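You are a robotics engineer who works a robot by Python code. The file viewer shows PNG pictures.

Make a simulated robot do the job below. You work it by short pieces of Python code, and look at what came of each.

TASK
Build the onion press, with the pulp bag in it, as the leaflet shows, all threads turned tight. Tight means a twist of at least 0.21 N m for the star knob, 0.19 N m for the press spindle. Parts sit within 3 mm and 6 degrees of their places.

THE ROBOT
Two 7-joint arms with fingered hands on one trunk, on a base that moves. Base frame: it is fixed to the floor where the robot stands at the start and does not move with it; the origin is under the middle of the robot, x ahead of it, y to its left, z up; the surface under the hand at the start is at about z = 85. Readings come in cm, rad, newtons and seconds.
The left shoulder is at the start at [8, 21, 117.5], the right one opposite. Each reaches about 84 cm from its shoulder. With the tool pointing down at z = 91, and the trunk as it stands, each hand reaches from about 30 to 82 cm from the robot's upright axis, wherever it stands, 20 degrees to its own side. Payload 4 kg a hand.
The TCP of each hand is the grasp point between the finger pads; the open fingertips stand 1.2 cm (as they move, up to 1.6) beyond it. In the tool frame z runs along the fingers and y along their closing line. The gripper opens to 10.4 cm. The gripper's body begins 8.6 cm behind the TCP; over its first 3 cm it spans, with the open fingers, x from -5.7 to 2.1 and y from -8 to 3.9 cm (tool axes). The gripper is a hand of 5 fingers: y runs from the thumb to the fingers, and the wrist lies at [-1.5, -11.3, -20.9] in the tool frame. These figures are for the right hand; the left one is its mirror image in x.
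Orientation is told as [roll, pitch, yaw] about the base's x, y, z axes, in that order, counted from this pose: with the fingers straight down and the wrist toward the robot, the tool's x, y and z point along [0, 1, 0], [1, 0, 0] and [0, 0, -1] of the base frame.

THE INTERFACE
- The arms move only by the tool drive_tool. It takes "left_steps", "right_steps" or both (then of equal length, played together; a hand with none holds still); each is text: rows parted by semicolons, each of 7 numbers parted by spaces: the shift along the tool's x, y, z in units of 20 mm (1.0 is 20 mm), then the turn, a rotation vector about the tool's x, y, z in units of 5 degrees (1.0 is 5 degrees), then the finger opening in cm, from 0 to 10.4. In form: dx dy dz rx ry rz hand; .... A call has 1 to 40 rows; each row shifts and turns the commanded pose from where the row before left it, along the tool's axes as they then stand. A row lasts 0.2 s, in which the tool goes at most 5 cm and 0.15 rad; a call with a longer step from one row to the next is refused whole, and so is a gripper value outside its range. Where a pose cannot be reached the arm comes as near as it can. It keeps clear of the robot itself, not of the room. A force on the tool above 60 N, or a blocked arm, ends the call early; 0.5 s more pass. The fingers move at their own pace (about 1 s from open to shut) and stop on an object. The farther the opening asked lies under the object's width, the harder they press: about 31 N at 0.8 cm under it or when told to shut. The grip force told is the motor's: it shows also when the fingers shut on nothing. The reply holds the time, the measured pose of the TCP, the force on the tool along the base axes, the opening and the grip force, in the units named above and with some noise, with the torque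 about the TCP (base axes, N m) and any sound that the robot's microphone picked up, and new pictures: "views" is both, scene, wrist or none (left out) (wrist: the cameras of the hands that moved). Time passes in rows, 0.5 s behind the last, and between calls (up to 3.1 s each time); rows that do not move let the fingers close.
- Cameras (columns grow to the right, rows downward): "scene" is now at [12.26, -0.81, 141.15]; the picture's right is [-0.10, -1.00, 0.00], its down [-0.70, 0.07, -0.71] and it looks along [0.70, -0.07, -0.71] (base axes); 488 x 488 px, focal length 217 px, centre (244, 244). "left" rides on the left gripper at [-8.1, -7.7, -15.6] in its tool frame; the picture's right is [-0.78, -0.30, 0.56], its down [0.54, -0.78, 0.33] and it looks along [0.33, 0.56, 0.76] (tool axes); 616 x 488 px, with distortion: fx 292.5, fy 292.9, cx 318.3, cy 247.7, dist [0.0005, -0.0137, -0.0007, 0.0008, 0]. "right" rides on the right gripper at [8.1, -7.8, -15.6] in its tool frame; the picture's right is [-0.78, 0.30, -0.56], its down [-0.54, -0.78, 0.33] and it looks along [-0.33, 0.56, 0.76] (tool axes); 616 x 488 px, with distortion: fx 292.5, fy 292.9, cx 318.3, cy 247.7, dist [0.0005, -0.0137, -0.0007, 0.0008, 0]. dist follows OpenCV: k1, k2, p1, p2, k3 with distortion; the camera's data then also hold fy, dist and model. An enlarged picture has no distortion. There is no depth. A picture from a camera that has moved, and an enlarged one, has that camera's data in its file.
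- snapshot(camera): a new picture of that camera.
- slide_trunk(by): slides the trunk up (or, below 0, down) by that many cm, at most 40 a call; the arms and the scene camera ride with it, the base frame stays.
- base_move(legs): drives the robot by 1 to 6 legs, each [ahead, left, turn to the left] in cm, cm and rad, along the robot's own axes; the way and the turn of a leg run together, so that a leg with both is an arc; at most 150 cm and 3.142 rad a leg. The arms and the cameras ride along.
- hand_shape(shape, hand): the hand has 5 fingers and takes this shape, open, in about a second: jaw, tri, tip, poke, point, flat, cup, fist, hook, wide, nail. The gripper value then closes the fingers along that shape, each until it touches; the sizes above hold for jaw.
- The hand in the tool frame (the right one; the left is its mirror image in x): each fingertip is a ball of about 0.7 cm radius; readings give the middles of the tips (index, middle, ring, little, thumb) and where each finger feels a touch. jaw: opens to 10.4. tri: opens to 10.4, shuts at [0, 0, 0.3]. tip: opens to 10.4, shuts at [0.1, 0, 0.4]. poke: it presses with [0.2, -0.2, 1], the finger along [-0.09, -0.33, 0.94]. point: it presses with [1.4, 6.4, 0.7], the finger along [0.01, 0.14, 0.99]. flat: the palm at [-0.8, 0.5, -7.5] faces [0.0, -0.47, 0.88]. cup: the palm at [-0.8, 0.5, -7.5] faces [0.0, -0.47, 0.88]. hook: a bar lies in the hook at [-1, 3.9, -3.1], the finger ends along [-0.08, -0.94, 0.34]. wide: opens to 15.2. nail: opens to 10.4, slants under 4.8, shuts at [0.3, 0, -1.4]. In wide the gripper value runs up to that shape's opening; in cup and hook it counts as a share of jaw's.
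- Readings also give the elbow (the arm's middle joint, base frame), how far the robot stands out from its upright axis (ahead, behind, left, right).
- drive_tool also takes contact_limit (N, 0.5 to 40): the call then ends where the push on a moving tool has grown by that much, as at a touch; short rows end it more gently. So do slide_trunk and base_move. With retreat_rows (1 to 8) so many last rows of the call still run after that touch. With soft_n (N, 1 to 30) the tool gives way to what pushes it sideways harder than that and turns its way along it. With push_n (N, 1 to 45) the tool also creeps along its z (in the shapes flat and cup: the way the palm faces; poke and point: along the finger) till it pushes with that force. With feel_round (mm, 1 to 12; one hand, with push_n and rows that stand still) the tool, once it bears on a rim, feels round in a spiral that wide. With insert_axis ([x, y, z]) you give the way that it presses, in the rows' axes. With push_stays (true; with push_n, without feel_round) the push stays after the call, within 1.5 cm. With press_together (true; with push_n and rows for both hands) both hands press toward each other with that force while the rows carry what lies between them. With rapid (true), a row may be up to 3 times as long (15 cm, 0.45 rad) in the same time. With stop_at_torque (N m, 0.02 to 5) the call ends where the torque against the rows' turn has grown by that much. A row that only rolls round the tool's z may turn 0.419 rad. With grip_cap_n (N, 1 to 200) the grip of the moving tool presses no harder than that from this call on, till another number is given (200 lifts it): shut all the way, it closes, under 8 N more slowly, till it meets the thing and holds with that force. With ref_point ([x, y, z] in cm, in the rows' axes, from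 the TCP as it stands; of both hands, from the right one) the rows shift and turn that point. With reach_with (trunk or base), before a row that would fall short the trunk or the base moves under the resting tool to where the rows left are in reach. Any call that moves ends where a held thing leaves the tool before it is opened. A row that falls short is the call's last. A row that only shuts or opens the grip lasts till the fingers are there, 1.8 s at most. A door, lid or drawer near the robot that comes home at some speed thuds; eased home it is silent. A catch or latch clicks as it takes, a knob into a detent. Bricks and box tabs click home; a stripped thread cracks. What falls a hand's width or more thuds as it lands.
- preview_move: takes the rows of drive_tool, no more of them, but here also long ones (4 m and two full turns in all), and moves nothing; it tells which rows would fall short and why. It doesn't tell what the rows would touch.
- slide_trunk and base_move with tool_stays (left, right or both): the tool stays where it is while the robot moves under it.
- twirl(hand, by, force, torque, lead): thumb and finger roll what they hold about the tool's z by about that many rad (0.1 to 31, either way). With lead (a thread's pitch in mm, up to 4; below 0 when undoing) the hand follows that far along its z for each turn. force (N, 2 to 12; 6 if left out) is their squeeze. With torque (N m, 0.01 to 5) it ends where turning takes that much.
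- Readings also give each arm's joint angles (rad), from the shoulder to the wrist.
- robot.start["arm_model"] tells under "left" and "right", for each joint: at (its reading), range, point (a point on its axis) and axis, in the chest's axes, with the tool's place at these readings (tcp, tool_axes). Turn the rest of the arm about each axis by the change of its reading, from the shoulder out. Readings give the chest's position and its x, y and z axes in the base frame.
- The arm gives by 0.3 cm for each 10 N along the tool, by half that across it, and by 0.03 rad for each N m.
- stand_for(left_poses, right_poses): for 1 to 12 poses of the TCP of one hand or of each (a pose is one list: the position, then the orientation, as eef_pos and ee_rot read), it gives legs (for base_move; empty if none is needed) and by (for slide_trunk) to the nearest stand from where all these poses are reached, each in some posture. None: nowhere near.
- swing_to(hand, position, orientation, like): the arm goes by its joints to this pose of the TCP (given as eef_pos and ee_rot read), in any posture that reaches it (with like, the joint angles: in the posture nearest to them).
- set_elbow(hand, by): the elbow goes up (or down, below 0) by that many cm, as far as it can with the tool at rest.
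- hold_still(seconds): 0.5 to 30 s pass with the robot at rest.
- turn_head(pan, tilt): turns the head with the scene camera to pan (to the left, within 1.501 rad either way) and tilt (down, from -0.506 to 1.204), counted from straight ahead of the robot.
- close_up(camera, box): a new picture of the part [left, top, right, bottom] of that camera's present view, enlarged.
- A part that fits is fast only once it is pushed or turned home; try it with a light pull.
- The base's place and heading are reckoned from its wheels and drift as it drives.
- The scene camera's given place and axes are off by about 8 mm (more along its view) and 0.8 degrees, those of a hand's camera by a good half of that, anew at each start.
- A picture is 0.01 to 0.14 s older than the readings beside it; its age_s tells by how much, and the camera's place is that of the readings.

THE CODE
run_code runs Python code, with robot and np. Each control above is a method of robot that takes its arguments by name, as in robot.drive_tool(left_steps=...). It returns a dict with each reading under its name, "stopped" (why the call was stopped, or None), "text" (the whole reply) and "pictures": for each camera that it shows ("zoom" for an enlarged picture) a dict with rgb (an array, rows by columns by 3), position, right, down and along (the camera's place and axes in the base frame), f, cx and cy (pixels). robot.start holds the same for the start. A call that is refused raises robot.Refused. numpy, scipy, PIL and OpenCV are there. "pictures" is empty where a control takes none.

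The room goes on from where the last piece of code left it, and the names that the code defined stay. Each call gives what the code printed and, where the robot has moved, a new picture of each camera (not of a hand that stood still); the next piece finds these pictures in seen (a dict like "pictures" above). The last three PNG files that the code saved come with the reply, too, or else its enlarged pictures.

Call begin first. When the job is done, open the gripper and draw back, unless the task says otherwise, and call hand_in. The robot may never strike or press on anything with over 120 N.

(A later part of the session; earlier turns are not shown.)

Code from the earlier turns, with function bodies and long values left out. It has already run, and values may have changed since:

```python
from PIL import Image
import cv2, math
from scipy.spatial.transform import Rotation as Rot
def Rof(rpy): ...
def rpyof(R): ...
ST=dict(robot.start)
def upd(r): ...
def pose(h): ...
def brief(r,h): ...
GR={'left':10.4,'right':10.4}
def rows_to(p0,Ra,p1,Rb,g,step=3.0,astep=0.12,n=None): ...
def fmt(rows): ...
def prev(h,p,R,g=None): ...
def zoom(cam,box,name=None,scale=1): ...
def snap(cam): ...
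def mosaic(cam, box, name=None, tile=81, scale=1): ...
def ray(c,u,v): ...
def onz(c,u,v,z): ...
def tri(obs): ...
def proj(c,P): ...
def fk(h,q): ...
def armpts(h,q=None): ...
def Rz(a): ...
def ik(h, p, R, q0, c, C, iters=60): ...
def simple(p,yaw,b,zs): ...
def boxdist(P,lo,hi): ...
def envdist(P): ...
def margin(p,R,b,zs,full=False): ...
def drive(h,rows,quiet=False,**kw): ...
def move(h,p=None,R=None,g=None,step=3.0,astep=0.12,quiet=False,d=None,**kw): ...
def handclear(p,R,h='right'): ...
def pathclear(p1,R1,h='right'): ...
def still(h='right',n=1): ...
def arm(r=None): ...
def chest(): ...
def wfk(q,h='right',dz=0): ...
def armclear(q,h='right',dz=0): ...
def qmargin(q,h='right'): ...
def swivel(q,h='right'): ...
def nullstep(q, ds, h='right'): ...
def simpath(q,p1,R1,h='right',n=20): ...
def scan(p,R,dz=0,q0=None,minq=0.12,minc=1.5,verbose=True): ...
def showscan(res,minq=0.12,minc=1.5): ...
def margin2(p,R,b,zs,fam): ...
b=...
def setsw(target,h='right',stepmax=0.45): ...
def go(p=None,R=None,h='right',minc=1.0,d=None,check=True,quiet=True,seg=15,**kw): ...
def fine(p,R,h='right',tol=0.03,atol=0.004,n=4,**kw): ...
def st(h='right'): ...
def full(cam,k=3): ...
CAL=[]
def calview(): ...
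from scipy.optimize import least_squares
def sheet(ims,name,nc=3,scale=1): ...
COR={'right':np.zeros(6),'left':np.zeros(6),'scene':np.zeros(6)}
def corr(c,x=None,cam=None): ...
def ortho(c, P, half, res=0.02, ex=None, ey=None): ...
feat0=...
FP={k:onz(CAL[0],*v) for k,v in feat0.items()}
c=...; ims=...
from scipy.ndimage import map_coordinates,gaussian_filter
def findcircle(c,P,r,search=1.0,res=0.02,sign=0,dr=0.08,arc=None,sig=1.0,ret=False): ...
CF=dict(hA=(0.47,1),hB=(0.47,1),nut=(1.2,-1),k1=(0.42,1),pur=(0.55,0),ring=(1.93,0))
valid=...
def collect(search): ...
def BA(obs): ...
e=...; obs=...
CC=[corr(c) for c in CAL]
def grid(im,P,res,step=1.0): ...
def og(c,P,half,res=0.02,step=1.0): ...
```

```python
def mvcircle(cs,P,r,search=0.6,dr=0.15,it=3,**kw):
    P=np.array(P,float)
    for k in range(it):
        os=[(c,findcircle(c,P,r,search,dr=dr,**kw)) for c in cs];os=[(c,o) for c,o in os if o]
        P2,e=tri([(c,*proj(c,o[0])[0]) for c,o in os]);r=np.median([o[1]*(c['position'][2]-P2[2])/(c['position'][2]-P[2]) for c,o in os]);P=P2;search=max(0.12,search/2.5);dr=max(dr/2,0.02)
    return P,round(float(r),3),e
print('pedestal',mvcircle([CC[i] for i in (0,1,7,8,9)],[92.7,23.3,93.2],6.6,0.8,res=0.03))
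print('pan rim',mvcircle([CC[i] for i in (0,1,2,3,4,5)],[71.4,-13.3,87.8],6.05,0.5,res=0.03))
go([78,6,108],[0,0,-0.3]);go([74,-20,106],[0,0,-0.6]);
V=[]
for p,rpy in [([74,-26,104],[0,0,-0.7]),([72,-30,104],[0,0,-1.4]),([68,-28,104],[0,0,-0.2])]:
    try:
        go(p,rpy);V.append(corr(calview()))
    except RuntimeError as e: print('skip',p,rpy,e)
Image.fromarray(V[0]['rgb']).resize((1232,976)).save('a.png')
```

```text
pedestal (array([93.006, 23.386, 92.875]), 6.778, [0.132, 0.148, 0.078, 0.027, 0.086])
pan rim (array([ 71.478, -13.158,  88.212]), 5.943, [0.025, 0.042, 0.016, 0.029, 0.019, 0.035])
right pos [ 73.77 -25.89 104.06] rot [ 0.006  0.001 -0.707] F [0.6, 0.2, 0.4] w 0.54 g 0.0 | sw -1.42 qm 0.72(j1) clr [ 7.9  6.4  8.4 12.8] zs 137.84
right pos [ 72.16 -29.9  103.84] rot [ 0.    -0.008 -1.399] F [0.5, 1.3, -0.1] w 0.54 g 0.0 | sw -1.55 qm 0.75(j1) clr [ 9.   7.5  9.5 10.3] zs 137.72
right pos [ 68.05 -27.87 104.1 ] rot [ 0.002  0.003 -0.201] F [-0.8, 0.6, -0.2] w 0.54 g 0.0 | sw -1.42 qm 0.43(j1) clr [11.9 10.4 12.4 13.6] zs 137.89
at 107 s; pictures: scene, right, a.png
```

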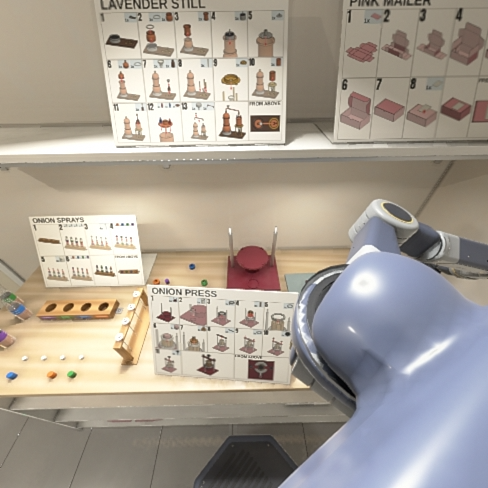

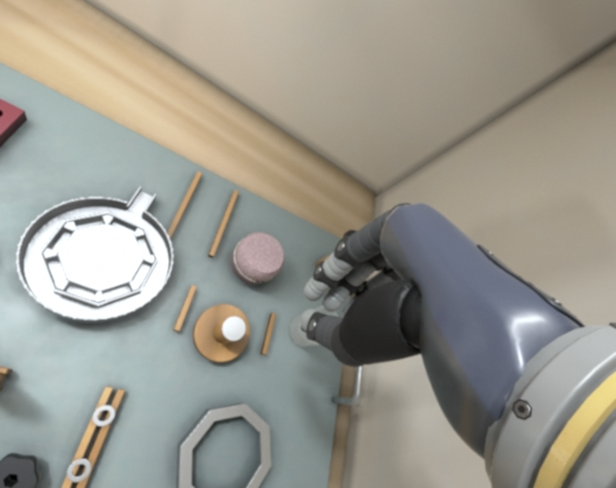

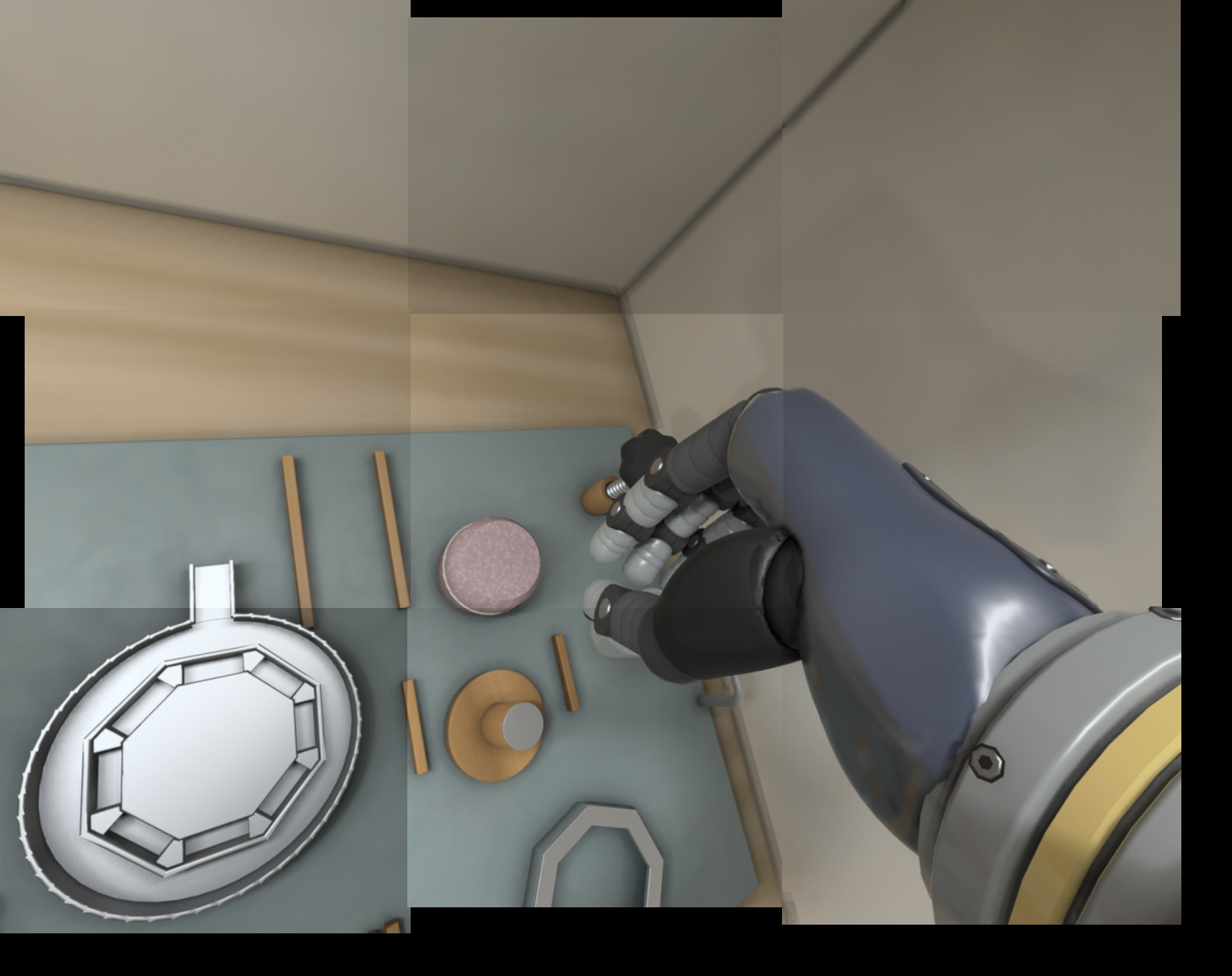

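```python
MOUNT={}
def camnow(h='right'):
    if h=='scene': return corr(snap('scene'),cam='scene')
    if h not in MOUNT:
        c=snap(h);p,R=pose(h);M=np.array([c['right'],c['down'],c['along']]).T
        MOUNT[h]=(R.T@(c['position']-p),R.T@M)
    p,R=pose(h);t,M=MOUNT[h];M=R@M
    return corr(dict(position=p+R@t,right=M[:,0],down=M[:,1],along=M[:,2],f=292.5,fy=292.9,cx=318.3,cy=247.7,dist=[0.0005,-0.0137,-0.0007,0.0008,0],cam=h))
def look(P,half,h='right',minw=102):
    c=camnow(h);W,H=(488,488) if h=='scene' else (616,488)
    hh=np.ones(3)*half
    Q=np.array(P)+np.array([[a,b,d] for a in(-1,1) for b in(-1,1) for d in(-1,1)])*hh*0.85
    uv=proj(c,Q);lo=uv.min(0);hi=uv.max(0);m=(lo+hi)/2
    w=min(W,max(hi[0]-lo[0],(hi[1]-lo[1])*W/H,minw if h!='scene' else 60));hgt=w*H/W
    l=np.clip(m[0]-w/2,0,W-w);t=np.clip(m[1]-hgt/2,0,H-hgt)
    z=dict(zoom(h,[l,t,min(W,l+w),min(H,t+hgt)]));z['cam']=h
    if h!='scene': z['tp'],z['tR']=pose(h)
    return corr(z)
def shape(s,h='right'):
    r=upd(robot.hand_shape(shape=s,hand=h));GR[h]=min(r[h+'_width'],15.2 if s=='wide' else 10.4);return r
def grip(g,h='right',n=1,**kw): return drive(h,[[0,0,0,0,0,0,g]]*n,**kw)
shape('tip');grip(7.0)
G=[]
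for p,rpy in [([71,-33,101],[0,0,-0.4]),([75,-36,101],[0,0,-1.0]),([72,-36,100],[0,0,-1.6])]:
    try:
        go(p,rpy);still();st();G.append(look([71.5,-37.5,89],5))
    except RuntimeError as e: print('skip',p,rpy,e)
sheet([g['rgb'] for g in G],'a.png',scale=0.8)
```

```text
t=109.9 right pos [68.06, -27.92, 104.15] rot [0.002, 0.002, -0.201] F [-0.6, 0.0, -0.3] T [0.01, -0.01, -0.04] w 6.84 g 0.1 stop: None
right pos [ 71.   -33.01 100.94] rot [ 0.002 -0.005 -0.401] F [-1.0, 0.2, -1.0] w 6.84 g 0.0 | sw -1.46 qm 0.28(j1) clr [15.8 14.3 12.7  8.8] zs 137.89
right pos [ 74.97 -35.95 101.02] rot [-0.003  0.004 -0.992] F [0.9, -0.4, -0.1] w 6.84 g 0.1 | sw -1.64 qm 0.34(j4) clr [15.4 13.9 14.2  6. ] zs 138.15
right pos [ 71.94 -35.99  99.97] rot [-0.003  0.004 -1.607] F [-0.5, 0.1, -0.3] w 6.84 g 0.1 | sw -1.88 qm 0.35(j4) clr [15.6 14.1 13.9  5.3] zs 137.88
at 115 s; pictures: scene, right, a.png
```

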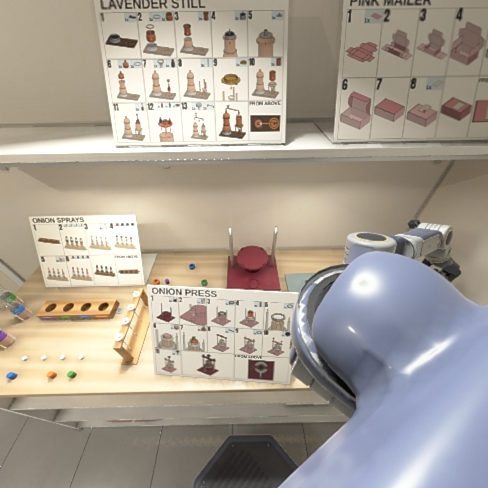

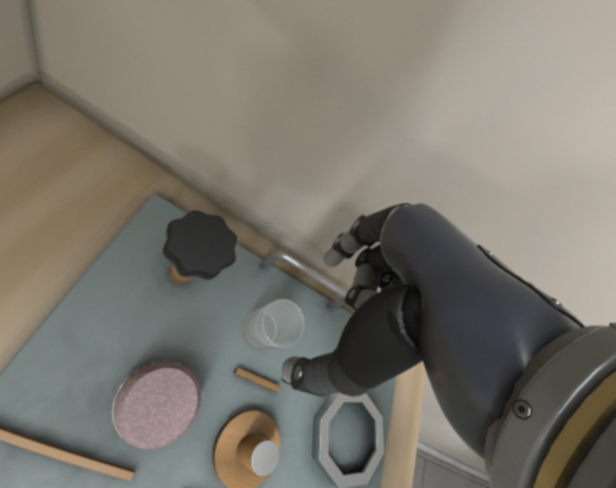

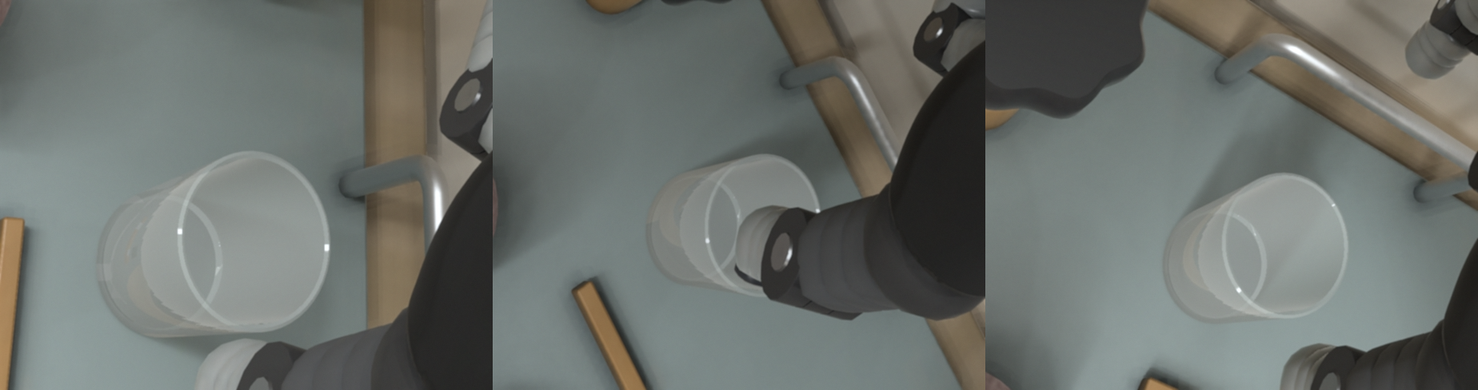

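```python
P,e=tri([(G[0],254/0.8,241/0.8),(G[1],(763-493)/0.8,222/0.8),(G[2],(1285-986)/0.8,244/0.8)]);print(P,e)
gl=mvcircle(G,P,2.0,0.25,dr=0.2);print('glass rim',gl)
V.append(corr(calview()))
def side(c,P,half,res=0.02):
    d=np.array(P)-c['position'];d[2]=0;d/=np.linalg.norm(d);ex=np.cross(d,[0,0,1.])
    im=ortho(c,P,half,res,ex,[0,0,-1.]).copy();cy=im.shape[0]//2
    for z in np.arange(math.ceil(P[2]-cy*res),P[2]+cy*res):
        v=int(round(cy-(z-P[2])/res));cv2.line(im,(0,v),(10,v),(0,255,0),1);cv2.putText(im,f'{z:g}',(11,v+4),0,0.35,(0,255,0),1)
    return im
sheet([og(c,[77.8,-29,89.3],4.5,0.03) for c in V]+[og(c,[67.8,-27,87.2],4.5,0.03) for c in V]+[og(c,[56.5,-30.5,87.5],6,0.04) for c in V[1:]]+[og(V[3],[81.5,-39.5,94],4.5,0.03)],'a.png',nc=4)
```

```text
[ 70.493 -36.608  91.27 ] [0.031, 0.015, 0.025]
glass rim (array([ 70.487, -36.56 ,  91.525]), 2.194, [0.018, 0.034, 0.026])
right pos [ 71.95 -35.99  99.98] rot [-0.003  0.004 -1.607] F [0.3, 0.4, -0.7] w 6.84 g 0.0 | sw -1.88 qm 0.35(j4) clr [15.6 14.1 13.9  5.3] zs 137.88
at 116 s; pictures: scene, a.png
```

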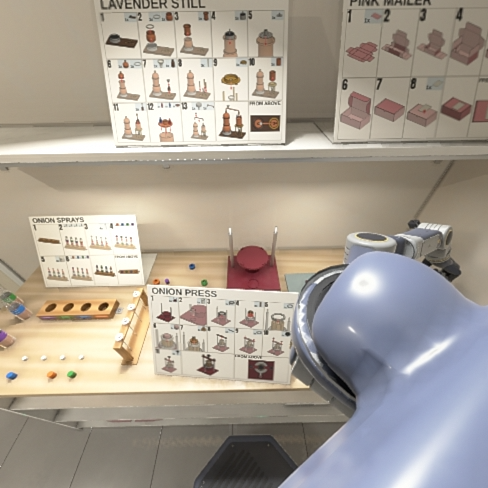

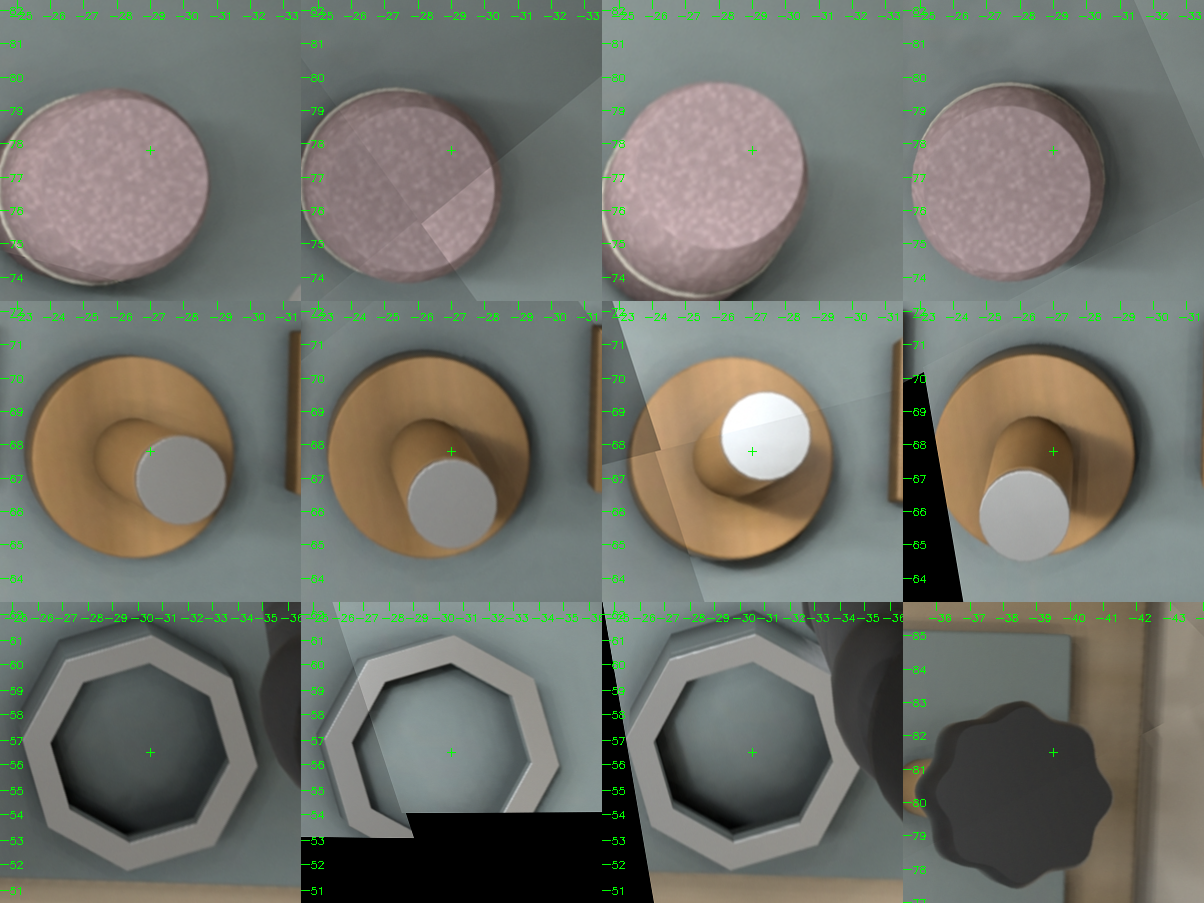

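```python
PC=np.array([93.0,23.4]);POSTS=[np.array([92.7,14.8]),np.array([93.4,32.2])]
_env0=envdist
def envdist(P):
    P=np.asarray(P,float)
    xs=P.copy();xs[...,0]-=0.05*(P[...,1]+44)
    d=np.minimum(boxdist(xs,[76,-46,139],[105,150,143]),boxdist(P,[43,-48,0],[110,150,86]))
    d=np.minimum(d,P[...,1]+47.5); d=np.minimum(d,100-xs[...,0])
    d=np.minimum(d,boxdist(xs,[78.5,-46,140],[105,150,180]))
    a=np.array([47.0,85.]);b=np.array([62.5,111.]);xz=P[...,[0,2]].copy();xz[...,0]-=0.1*np.clip(P[...,1]-15,0,42)
    t=np.clip(((xz-a)@(b-a))/((b-a)@(b-a)),0,1);dd=np.linalg.norm(xz-(a+t[...,None]*(b-a)),axis=-1)
    dy=np.maximum(0,np.maximum(14.5-P[...,1],P[...,1]-60))
    d=np.minimum(d,np.hypot(dd,dy))
    for c in POSTS:
        d=np.minimum(d,np.hypot(np.maximum(0,np.linalg.norm(P[...,:2]-c,axis=-1)-0.7),np.maximum(0,P[...,2]-109)))
    return d
def down(dz,lim=4,h='right',step=0.5,**kw):
    p,R=pose(h);r=move(h,p+[0,0,-dz],R,step=step,contact_limit=lim,quiet=True,**kw);brief(r,h);return r
Rg=Rof([0,0,-0.9])
go([70.49,-36.58,97],Rg);print(fine([70.49,-36.58,97],Rg));st()
r=down(7.0,4)
print(fine([70.49,-36.58,90],Rg))
a=look([70.5,-36.6,89.5],5)
r=grip(0,grip_cap_n=8,n=3);print(r['right_fingertips'],[l for l in r['text'].split('\n') if 'touch' in l])
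b=look([70.5,-36.6,89.5],5)
r=move('right',d=[0,0,5],step=0.8)
c=look([70.5,-36.6,93.5],5)
sheet([a['rgb'],b['rgb'],c['rgb']],'a.png',scale=0.8)
```

```text
[ 0.02  0.04 -0.05]
right pos [ 70.47 -36.62  97.05] rot [-0.005 -0.004 -0.902] F [0.3, 0.0, 0.0] w 6.84 g 0.1 | sw -1.57 qm 0.28(j1) clr [18.3 16.8 13.8  5.2] zs 138.19
  >> right hand out of reach, approached as far as the arm can: row 13 (row 13: joint 4 at its end (1 is at the shoulder); short by 0.6 cm and 0.0 rad)
t=122.6 right pos [70.29, -36.38, 90.94] rot [-0.006, -0.001, -0.902] F [-0.5, -0.9, 0.9] T [0.01, -0.01, -0.01] w 6.84 g 0.0 stop: None
  >> right hand out of reach, approached as far as the arm can: row 1 (row 1: joint 4 at its end (1 is at the shoulder); short by 0.8 cm and 0.0 rad)
Traceback (most recent call last):
  File "code29", line 22, in <module>
    print(fine([70.49,-36.58,90],Rg))
          ~~~~^^^^^^^^^^^^^^^^^^^^^^
  File "code21", line 29, in fine
    if r['stopped'] or r['short']: raise RuntimeError('fine stopped '+str(r['stopped']))
                                   ^^^^^^^^^^^^^^^^^^^^^^^^^^^^^^^^^^^^^^^^^^^^^^^^^^^^^
RuntimeError: fine stopped None
at 123 s; pictures: scene, right
```

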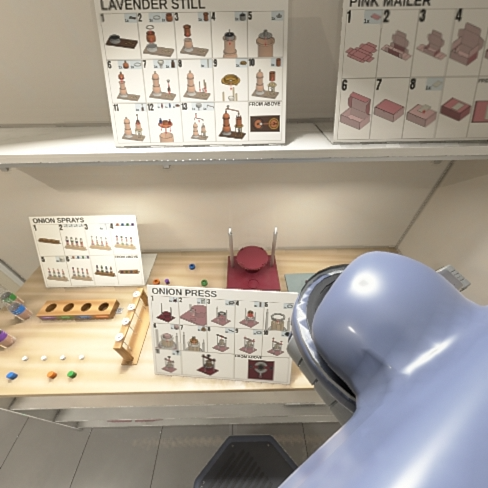

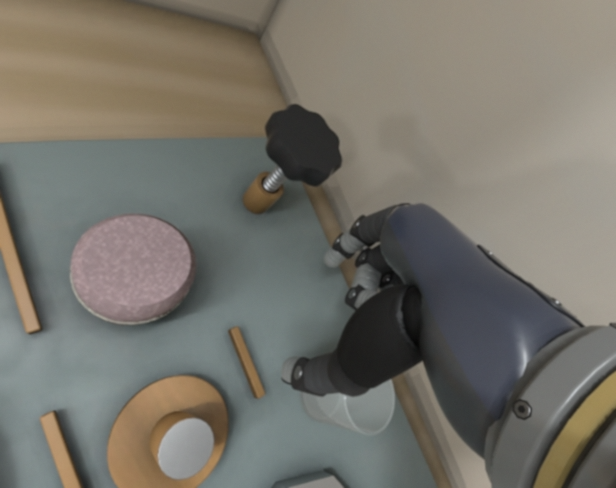

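```python
c=corr(seen['right'],cam='right')
print(c['position'],ST['right_fingertips'],ST['right_joint angles'])
print('stem',onz(c,186,447,90.3),'bag',onz(c,130,262,89.5),'glass rim',onz(c,366,405,91.4),'bottom',onz(c,325,400,86))
print('expected rim/bottom px',proj(c,[[70.49,-36.58,91.4],[70.49,-36.58,86]]),'tcp',proj(c,pose('right')[0]))
z=zoom('right',[230,260,450,460],'a.png',1.5)
```

```text
[ 72.246 -24.575 106.876] [[0.01, 4.25, 0.47], [-0.94, -0.45, -4.63], [-2.44, -0.68, -5.54], [-3.6, -0.78, -6.1], [-0.02, -4.37, 0.26]] [1.799, 1.119, 1.543, 0.021, -1.293, -0.492, -0.37]
stem [ 67.582 -26.338  90.3  ] bag [ 76.92  -27.192  89.5  ] glass rim [ 63.528 -35.829  91.4  ] bottom [ 63.12  -36.376  86.   ]
expected rim/bottom px [[327.351 298.568]
 [287.982 311.741]] tcp [[322.308 303.7  ]]
at 123 s; pictures: a.png
```

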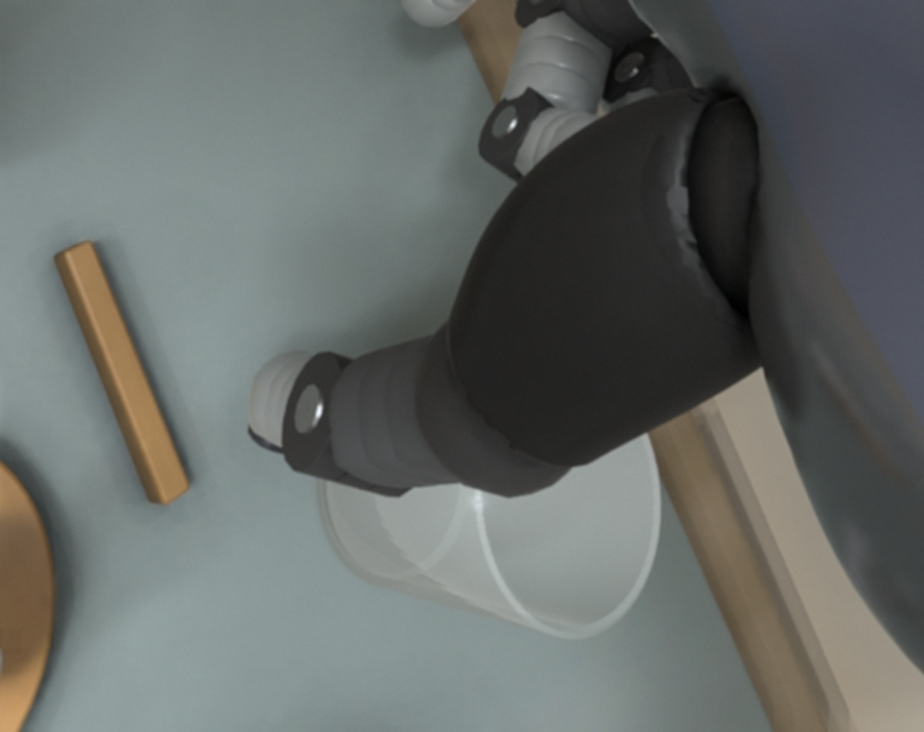

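```python
r=upd(robot.slide_trunk(by=8));st()
p,R=pose('right')
r=move('right',p+[-1.5,3,3],R,step=0.3);st()
def trunk(z,stay=True):
    by=z-ST['chest position'][2]
    kw=dict(tool_stays='right') if stay else {}
    r=upd(robot.slide_trunk(by=float(by),**kw));ex=[l for l in r['text'].split('\n') if not l.startswith(('time_s','left_','right_','trunk travel','robot x','stands out','chest ','head pan','left joints allow','right joints allow'))]
    if ex or r['stopped']: print(ex,r['stopped'])
    return r
go([67,-31,103],[0,0,-0.9],step=1);trunk(132);st()
G=[]
for p,rpy in [([66,-34,100],[0,0,-0.6]),([64,-36,100],[0,0,-1.4])]:
    go(p,rpy);still();st();G.append(look([63.6,-36.2,89],5))
gl=mvcircle(G,[63.6,-36.1,91.45],2.18,0.6,dr=0.05);print('glass rim',gl)
sheet([g['rgb'] for g in G]+[og(g,gl[0],4,0.017) for g in G],'a.png',nc=4,scale=0.6)
```

```text
right pos [ 70.3  -36.29  98.8 ] rot [-0.004 -0.001 -0.903] F [-0.6, 0.0, -0.2] w 6.84 g 0.0 | sw -1.57 qm 0.01(j4) clr [21.5 20.  13.8  5.2] zs 145.83
t=128.1 right pos [68.74, -33.38, 101.89] rot [-0.004, -0.003, -0.903] F [0.5, 0.1, 0.4] T [-0.05, 0.01, 0.01] w 6.84 g 0.0 stop: None
right pos [ 68.74 -33.38 101.89] rot [-0.004 -0.003 -0.903] F [0.5, 0.1, 0.4] w 6.84 g 0.0 | sw -1.48 qm 0.41(j1) clr [14.2 12.7 14.7  8.3] zs 145.87
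right pos [ 67.13 -31.01 103.13] rot [-0.006 -0.002 -0.9  ] F [0.4, 0.8, 0.5] w 6.84 g 0.1 | sw -1.46 qm 0.62(j1) clr [12.  10.5 12.5 10.7] zs 131.95
right pos [ 65.89 -33.85  99.85] rot [ 0.006  0.    -0.604] F [-0.8, 0.3, 0.2] w 6.84 g 0.0 | sw -1.47 qm 0.37(j1) clr [16.4 15.  13.4  7.7] zs 131.94
right pos [ 64.07 -36.18 100.06] rot [ 0.004 -0.003 -1.399] F [0.5, -1.3, 0.2] w 6.84 g 0.0 | sw -1.58 qm 0.54(j1) clr [12.9 11.5 13.5  4.7] zs 131.98
glass rim (array([ 63.808, -36.449,  91.413]), 2.2, [0.024, 0.024])
at 136 s; pictures: scene, right, left, a.png
```

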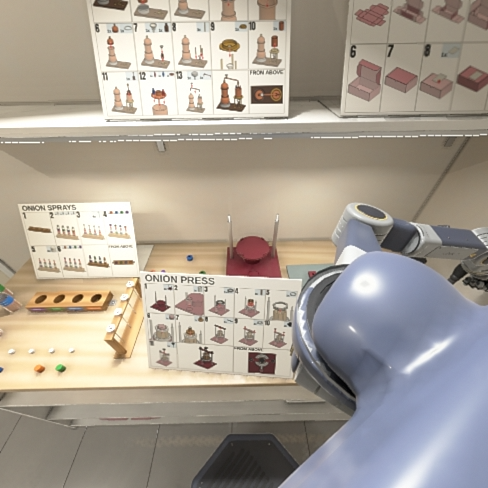

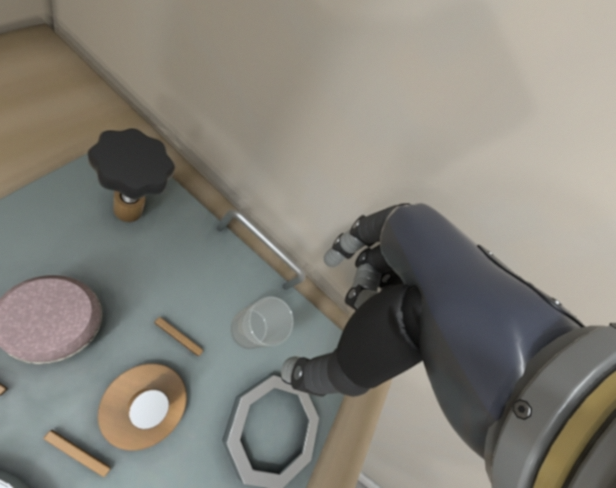

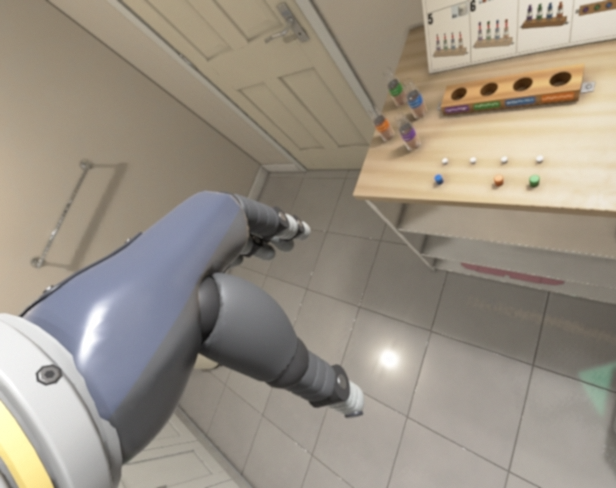

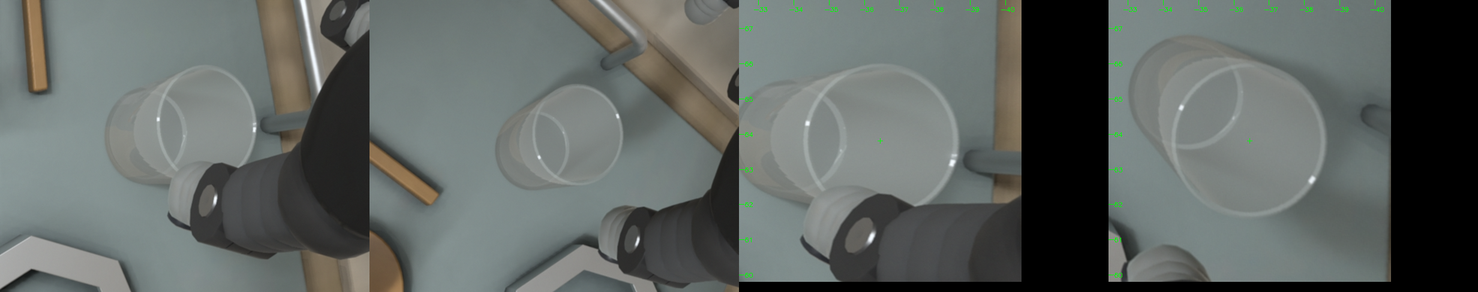

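```python
def okreach(p,R,h='right'):
    if np.shape(R)==(3,): R=Rof(R)
    qs,e=simpath(np.array(ST[h+'_joint angles']),p,R,h,8);q=qs[-1]
    if e>0.1 or min(x[3] for x in qs)<0.4 or qmargin(q,h).min()<0.03: raise RuntimeError(f'reach: {e} {q}')
    return q
def down(dz,lim=4,h='right',step=0.5,**kw):
    p,R=pose(h);okreach(p+[0,0,-dz],R,h);r=move(h,p+[0,0,-dz],R,step=step,contact_limit=lim,quiet=True,**kw);brief(r,h);return r
def touch(r,h='right'): return [l for l in r['text'].split('\n') if 'touch' in l or 'feel' in l]
gp=np.array([63.81,-36.45,0])
go(gp+[0,0,95],Rg,step=1.5);print(fine(gp+[0,0,95],Rg));st();print(okreach(gp+[0,0,90],Rg))
a=look(gp+[0,0,91],5)
r=down(5.0,3);st()
b=look(gp+[0,0,90],5)
sheet([a['rgb'],b['rgb']],'a.png',scale=0.7)
```

```text
[ 0.25 -0.05  0.  ]
right pos [ 63.56 -36.4   95.  ] rot [ 0.001 -0.001 -0.901] F [0.0, -0.4, 0.4] w 6.84 g 0.2 | sw -1.49 qm 0.35(j1) clr [14.9 13.6 13.8  5.2] zs 132.01
[ 1.564  1.229  1.777  0.67  -0.925 -0.727 -1.01 ]
t=141.6 right pos [63.47, -36.43, 89.85] rot [0.001, -0.001, -0.901] F [-0.9, 0.5, 0.6] T [0.02, 0.0, -0.01] w 6.84 g 0.1 stop: None
right pos [ 63.47 -36.43  89.85] rot [ 0.001 -0.001 -0.901] F [-0.9, 0.5, 0.6] w 6.84 g 0.1 | sw -1.48 qm 0.29(j1) clr [14.3 13.  13.8  5.2] zs 132.0
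at 142 s; pictures: scene, right, a.png
```

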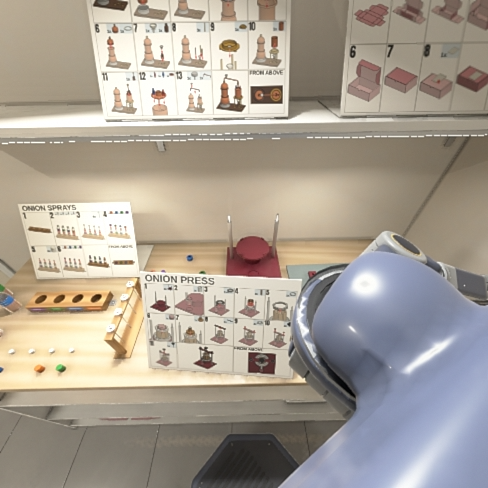

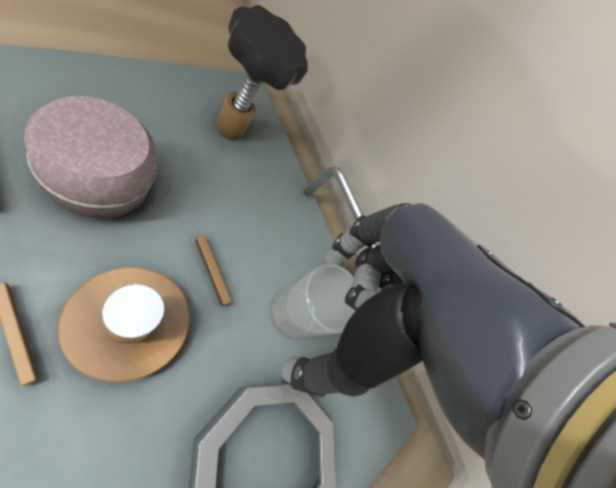

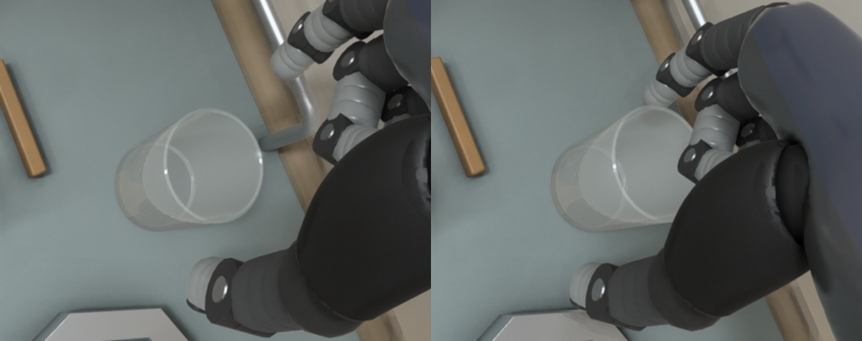

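```python
T=gp+[0,0,90]
for i in range(8):
    p,R=pose('right');e=T-p
    g_=1.0 if i<2 else 0.5
    r=move('right',p+g_*e,R,quiet=True);p2=pose('right')[0]
    print('cmd',g_*e,'moved',p2-p,'err',T-p2,r['right_joint angles'],r['chest position'])
p=pose('right')[0];still();print(pose('right')[0]-p)
```

```text
cmd [ 0.34 -0.02  0.15] moved [ 0.46 -0.09  0.16] err [-0.12  0.07 -0.01] [1.581, 1.229, 1.778, 0.649, -0.935, -0.723, -1.0] [16.97, 29.72, 132.0]
cmd [-0.12  0.07 -0.01] moved [-0.05  0.18  0.12] err [-0.07 -0.11 -0.13] [1.576, 1.229, 1.78, 0.656, -0.929, -0.724, -1.007] [16.98, 29.74, 132.0]
cmd [-0.035 -0.055 -0.065] moved [-0.11 -0.11 -0.02] err [ 0.04  0.   -0.11] [1.581, 1.229, 1.778, 0.649, -0.932, -0.723, -1.004] [16.97, 29.73, 132.0]
cmd [ 0.02   0.    -0.055] moved [-0.01  0.01 -0.04] err [ 0.05 -0.01 -0.07] [1.581, 1.227, 1.778, 0.649, -0.93, -0.723, -1.005] [16.97, 29.73, 132.0]
cmd [ 0.025 -0.005 -0.035] moved [ 0.08 -0.05 -0.1 ] err [-0.03  0.04  0.03] [1.581, 1.227, 1.778, 0.649, -0.929, -0.723, -1.007] [16.97, 29.73, 132.0]
cmd [-0.015  0.02   0.015] moved [-0.01  0.01 -0.01] err [-0.02  0.03  0.04] [1.581, 1.227, 1.778, 0.651, -0.929, -0.723, -1.007] [16.97, 29.73, 132.0]
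cmd [-0.01   0.015  0.02 ] moved [0. 0. 0.] err [-0.02  0.03  0.04] [1.581, 1.227, 1.778, 0.651, -0.929, -0.723, -1.007] [16.97, 29.73, 132.0]
cmd [-0.01   0.015  0.02 ] moved [-0.01  0.02  0.06] err [-0.01  0.01 -0.02] [1.58, 1.227, 1.778, 0.654, -0.927, -0.724, -1.009] [16.97, 29.73, 132.0]
[0.   0.03 0.11]
at 146 s; pictures: scene
```

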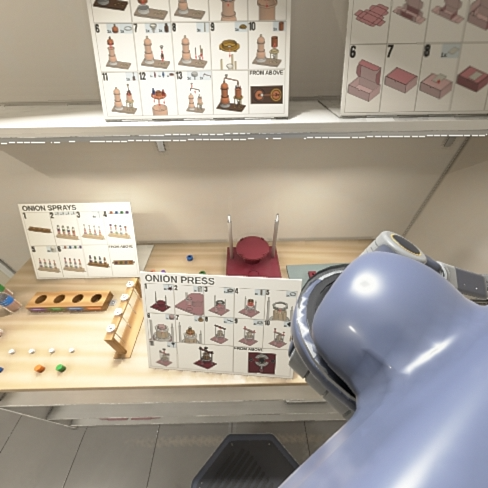

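```python
CMD={}
def cmd(h):
    p,R=pose(h)
    if h in CMD:
        pc,Rc=CMD[h]
        if np.linalg.norm(pc-p)<0.5 and np.linalg.norm(Rot.from_matrix(Rc.T@R).as_rotvec())<0.025: return pc.copy(),Rc.copy()
    return p,R
KNOWN=('time_s','left_','right_','trunk travel','robot x','stands out','chest ','head pan','left joints allow','right joints allow')
def extra(r): return [l for l in r['text'].split('\n') if l and not l.startswith(KNOWN)]
def drive(h,rows,quiet=False,**kw):
    pc,Rc=cmd(h)
    r=upd(robot.drive_tool(**{h+'_steps':fmt(rows)},**kw));GR[h]=rows[-1][6]
    r['extra']=extra(r);r['short']=any('out of reach' in l for l in r['extra'])
    p,R=pose(h)
    if r['stopped'] or r['short'] or any(k in kw for k in('push_n','soft_n','ref_point')): CMD[h]=(p,R)
    else:
        for w in rows: pc=pc+Rc@(np.array(w[:3])*2);Rc=Rc@Rot.from_rotvec(np.radians(np.array(w[3:6])*5)).as_matrix()
        CMD[h]=(pc+0.3*(p-pc),Rc@Rot.from_rotvec(0.3*Rot.from_matrix(Rc.T@R).as_rotvec()).as_matrix())
    if not quiet: brief(r,h)
    if r['extra']: print('  >>',' | '.join(r['extra']))
    return r
def move(h,p=None,R=None,g=None,step=3.0,astep=0.12,quiet=False,d=None,tail=0,**kw):
    p0,Ra=cmd(h)
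    if p is None: p=p0
    if d is not None: p=p0+np.array(d,float)
    if R is None: R=Ra
    elif np.shape(R)==(3,): R=Rof(R)
    if g is None: g=GR[h]
    rows=rows_to(p0,Ra,p,R,g,step,astep)+[[0,0,0,0,0,0,g]]*tail
    while rows:
        r=drive(h,rows[:40],quiet,**kw); rows=rows[40:]
        if r['stopped'] or r['short']: break
    return r
def fine(p,R,h='right',tol=0.07,atol=0.005,n=5,**kw):
    if np.shape(R)==(3,): R=Rof(R)
    for i in range(n):
        p0,Ra=pose(h);e=np.linalg.norm(np.array(p)-p0);ea=np.linalg.norm(Rot.from_matrix(Ra.T@R).as_rotvec())
        if e<tol and ea<atol: break
        r=move(h,p,R,quiet=True,tail=2,**kw)
        if r['stopped'] or r['short']: raise RuntimeError('fine stopped '+str(r['stopped']))
    return np.array(p)-pose(h)[0]
def down(dz,lim=4,h='right',step=0.5,**kw):
    p,R=cmd(h);okreach(p+[0,0,-dz],R,h);r=move(h,p+[0,0,-dz],R,step=step,contact_limit=lim,quiet=True,**kw);brief(r,h);return r
r=grip(0,grip_cap_n=7,n=3);print(r['right_fingertips'],touch(r))
r=move('right',d=[0,0,6],step=0.8)
p,R=pose('right');c=look(p+[0,0,-1],5)
o=findcircle(c,p+[0,0,1.35],2.2,0.5,dr=0.05);print(o,R.T@(o[0]-p))
sheet([c['rgb'],og(c,o[0],3.5,0.015)],'a.png',scale=0.8)
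```

```text
t=148.0 right pos [63.82, -36.42, 90.12] rot [0.001, -0.001, -0.901] F [0.5, -0.3, 0.2] T [0.01, 0.02, -0.01] w 3.34 g 6.9 stop: None
[[0.02, 2.15, 0.41], [-0.99, -0.24, -5.52], [-2.52, -0.7, -6.28], [-3.65, -0.73, -6.76], [-0.02, -2.94, 0.26]] ['right_touch: [[-0.07, 1.69, 0.49], -, -, -, [0.1, -2.53, 0.29]]']
t=150.0 right pos [63.81, -36.31, 96.02] rot [0.001, -0.001, -0.901] F [0.8, 0.4, -0.9] T [0.04, 0.03, 0.01] w 3.39 g 7.2 stop: None
(array([ 63.477, -35.944,  97.37 ]), np.float64(2.186811899701687), np.float64(0.22307376627327427)) [-0.033 -0.492 -1.351]
at 150 s; pictures: scene, right, a.png
```

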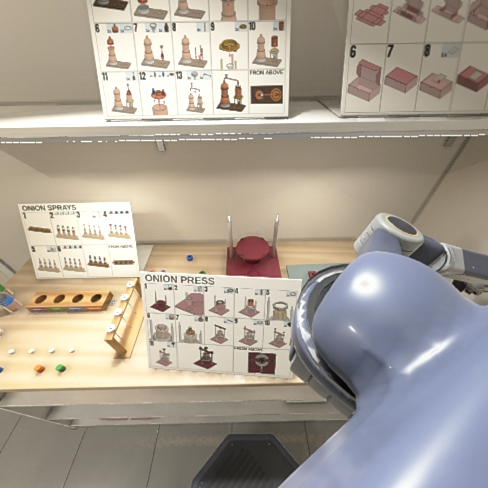

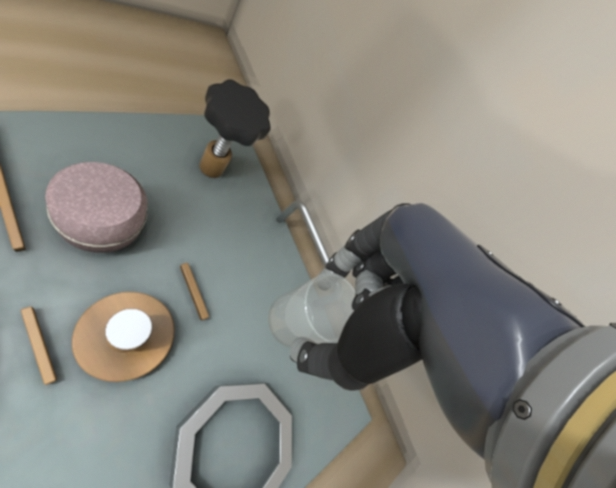

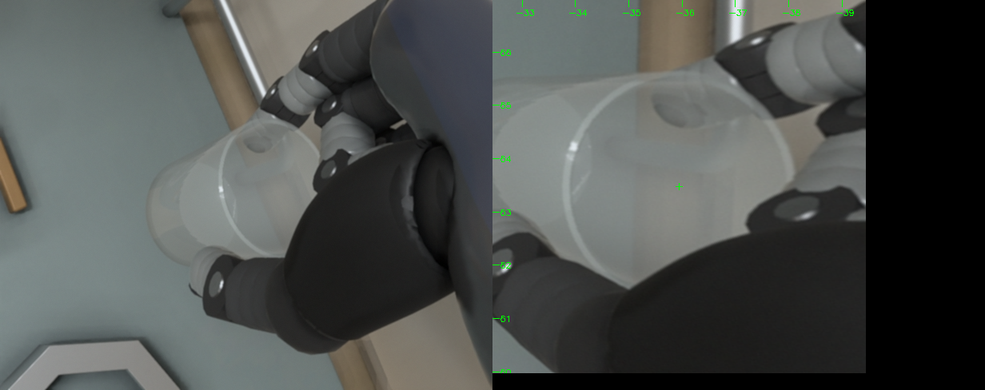

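```python
go([67,-30,104],Rg,step=2);trunk(137)
go([74,-10,104],[0,0,0.0],step=2);st()
go([78,10,102],[0,0,0.7],step=2);st()
Rp=Rof([0,0,1.15]);GO=np.array([0,-0.45,0]);ringP=np.array([83.43,23.82,0])
go(ringP-Rp@GO+[-2,0,99],Rp,step=2);still();st()
a=look([83.4,23.8,88],6)
Image.fromarray(a['rgb']).save('a.png')
```

```text
right pos [ 73.97  -9.94 104.09] rot [0.003 0.    0.003] F [0.1, 0.3, -0.3] w 3.53 g 7.0 | sw -1.52 qm 0.59(j6) clr [ 8.8  7.3  9.3 14.3] zs 137.23
right pos [ 77.97  10.   101.84] rot [0.    0.001 0.698] F [-0.5, 0.0, -0.2] w 3.53 g 6.8 | sw -1.52 qm 0.42(j6) clr [11.9 10.4 11.1  5.6] zs 137.32
right pos [81.61 24.1  98.92] rot [ 0.003 -0.004  1.146] F [-0.6, 0.2, 0.6] w 3.53 g 6.8 | sw -1.49 qm 0.47(j6) clr [13.6 12.1 10.1  5. ] zs 136.74
at 163 s; pictures: scene, right, left, a.png
```

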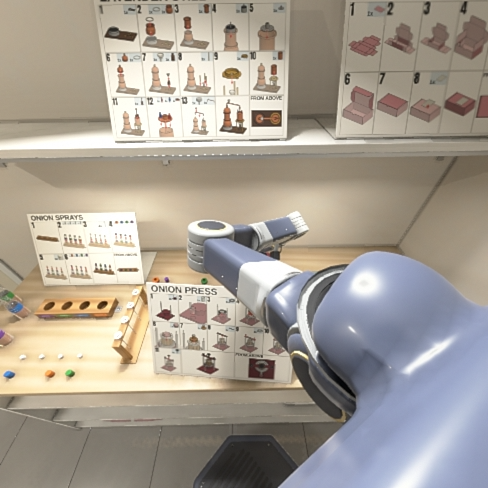

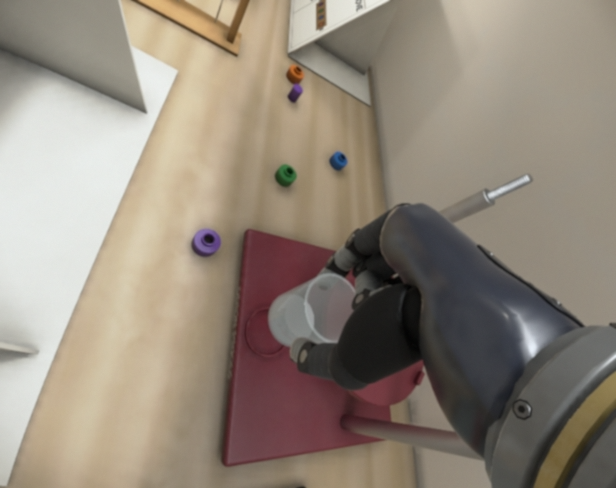

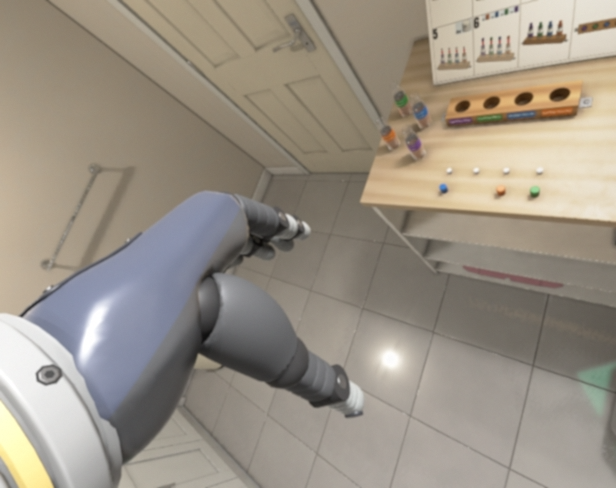

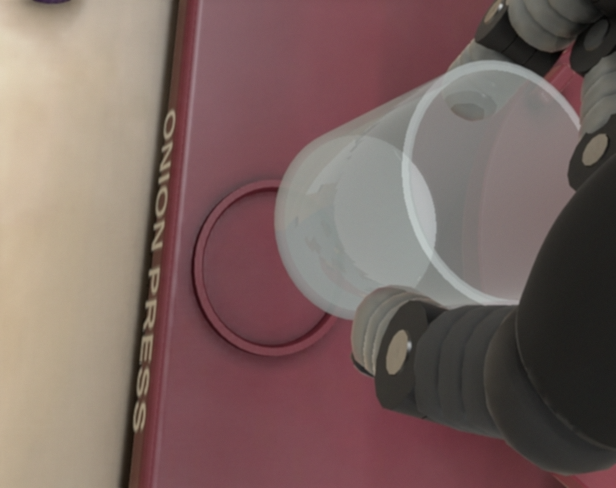

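```python
p,R=pose('right')
for rr in (2.25,2.0):
    print('ring',findcircle(a,[83.43,23.82,86.35],rr,0.3,dr=0.08,arc=(0.6,4.6)))
top=findcircle(a,p+R@[0,-0.45,-1.35],2.17,0.4,dr=0.05);print('top',top,R.T@(top[0]-p))
def circ(P,r,n=72,R=np.eye(3)):
    th=np.linspace(0,2*np.pi,n+1);return np.array(P)+np.stack([r*np.cos(th),r*np.sin(th),0*th],1)@R.T
def overlay(c,polys,scale=2,col=(0,255,0)):
    im=cv2.resize(c['rgb'],None,fx=scale,fy=scale,interpolation=cv2.INTER_CUBIC)
    for pl in polys:
        uv=(proj(c,pl)*scale-0.5)*16;cv2.polylines(im,[uv.astype(np.int32)],False,col,1,cv2.LINE_AA,4)
    return im
sheet([og(a,[83.43,23.82,86.35],3,0.012),og(a,p+R@[0,-0.45,4.1],3,0.012),og(a,top[0],3,0.012)],'a.png')
print(p+R@[0,-0.45,4.1])
```

```text
ring (array([83.296, 24.01 , 86.35 ]), np.float64(2.282850504513183), np.float64(0.3074875054556257))
ring (array([83.122, 23.943, 86.35 ]), np.float64(2.1020392824040637), np.float64(0.2847014888603824))
top (array([ 81.594,  23.941, 100.268]), np.float64(2.2365555201672), np.float64(0.30477771364557804)) [-0.047 -0.146 -1.349]
[81.42  23.71  94.818]
at 163 s; pictures: a.png
```

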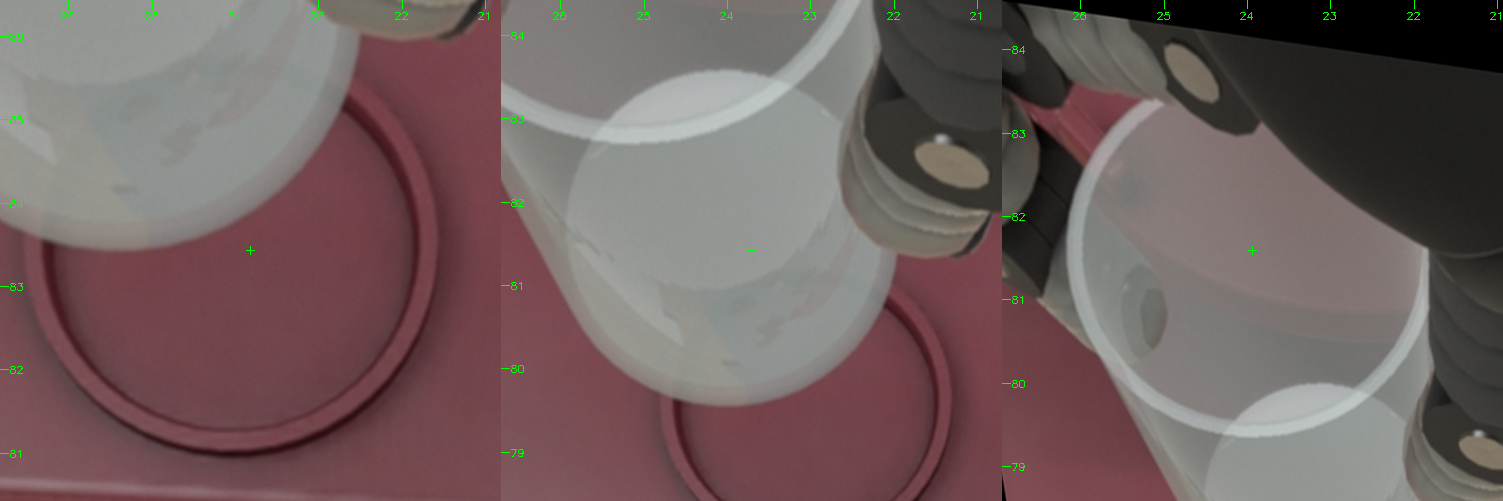

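```python
T=p+[1.85,0.02,0]
go(T,Rp,step=1);fine(T,Rp)
r=down(7.6,2.5);still();st();print(ST['right_fingertips'],touch(r))
a=look([83.4,24,87.5],4.5)
p,R=pose('right')
sheet([a['rgb'],og(a,[83.45,24.02,86.35],3,0.012),og(a,[83.45,24.02,p[2]-4.1],3,0.012)],'a.png',scale=0.8)
```

```text
t=171.7 right pos [83.47, 24.05, 91.31] rot [-0.001, 0.001, 1.153] F [0.1, 0.8, -0.7] T [0.0, -0.01, 0.02] w 3.53 g 7.0 stop: None
right pos [83.44 24.07 91.31] rot [-0.001  0.001  1.153] F [-0.3, -0.5, 0.3] w 3.53 g 7.2 | sw -1.47 qm 0.64(j3) clr [9.7 8.2 6.  5.7] zs 136.77
[[-0.01, 2.23, 0.38], [-0.96, -0.39, -5.74], [-2.55, -0.5, -6.59], [-3.68, -0.52, -7.08], [-0.08, -2.87, 0.29]] ['right_touch: [[-0.1, 1.83, 0.41], -, -, -, [0.05, -2.37, 0.28]]']
at 172 s; pictures: scene, right, a.png
```

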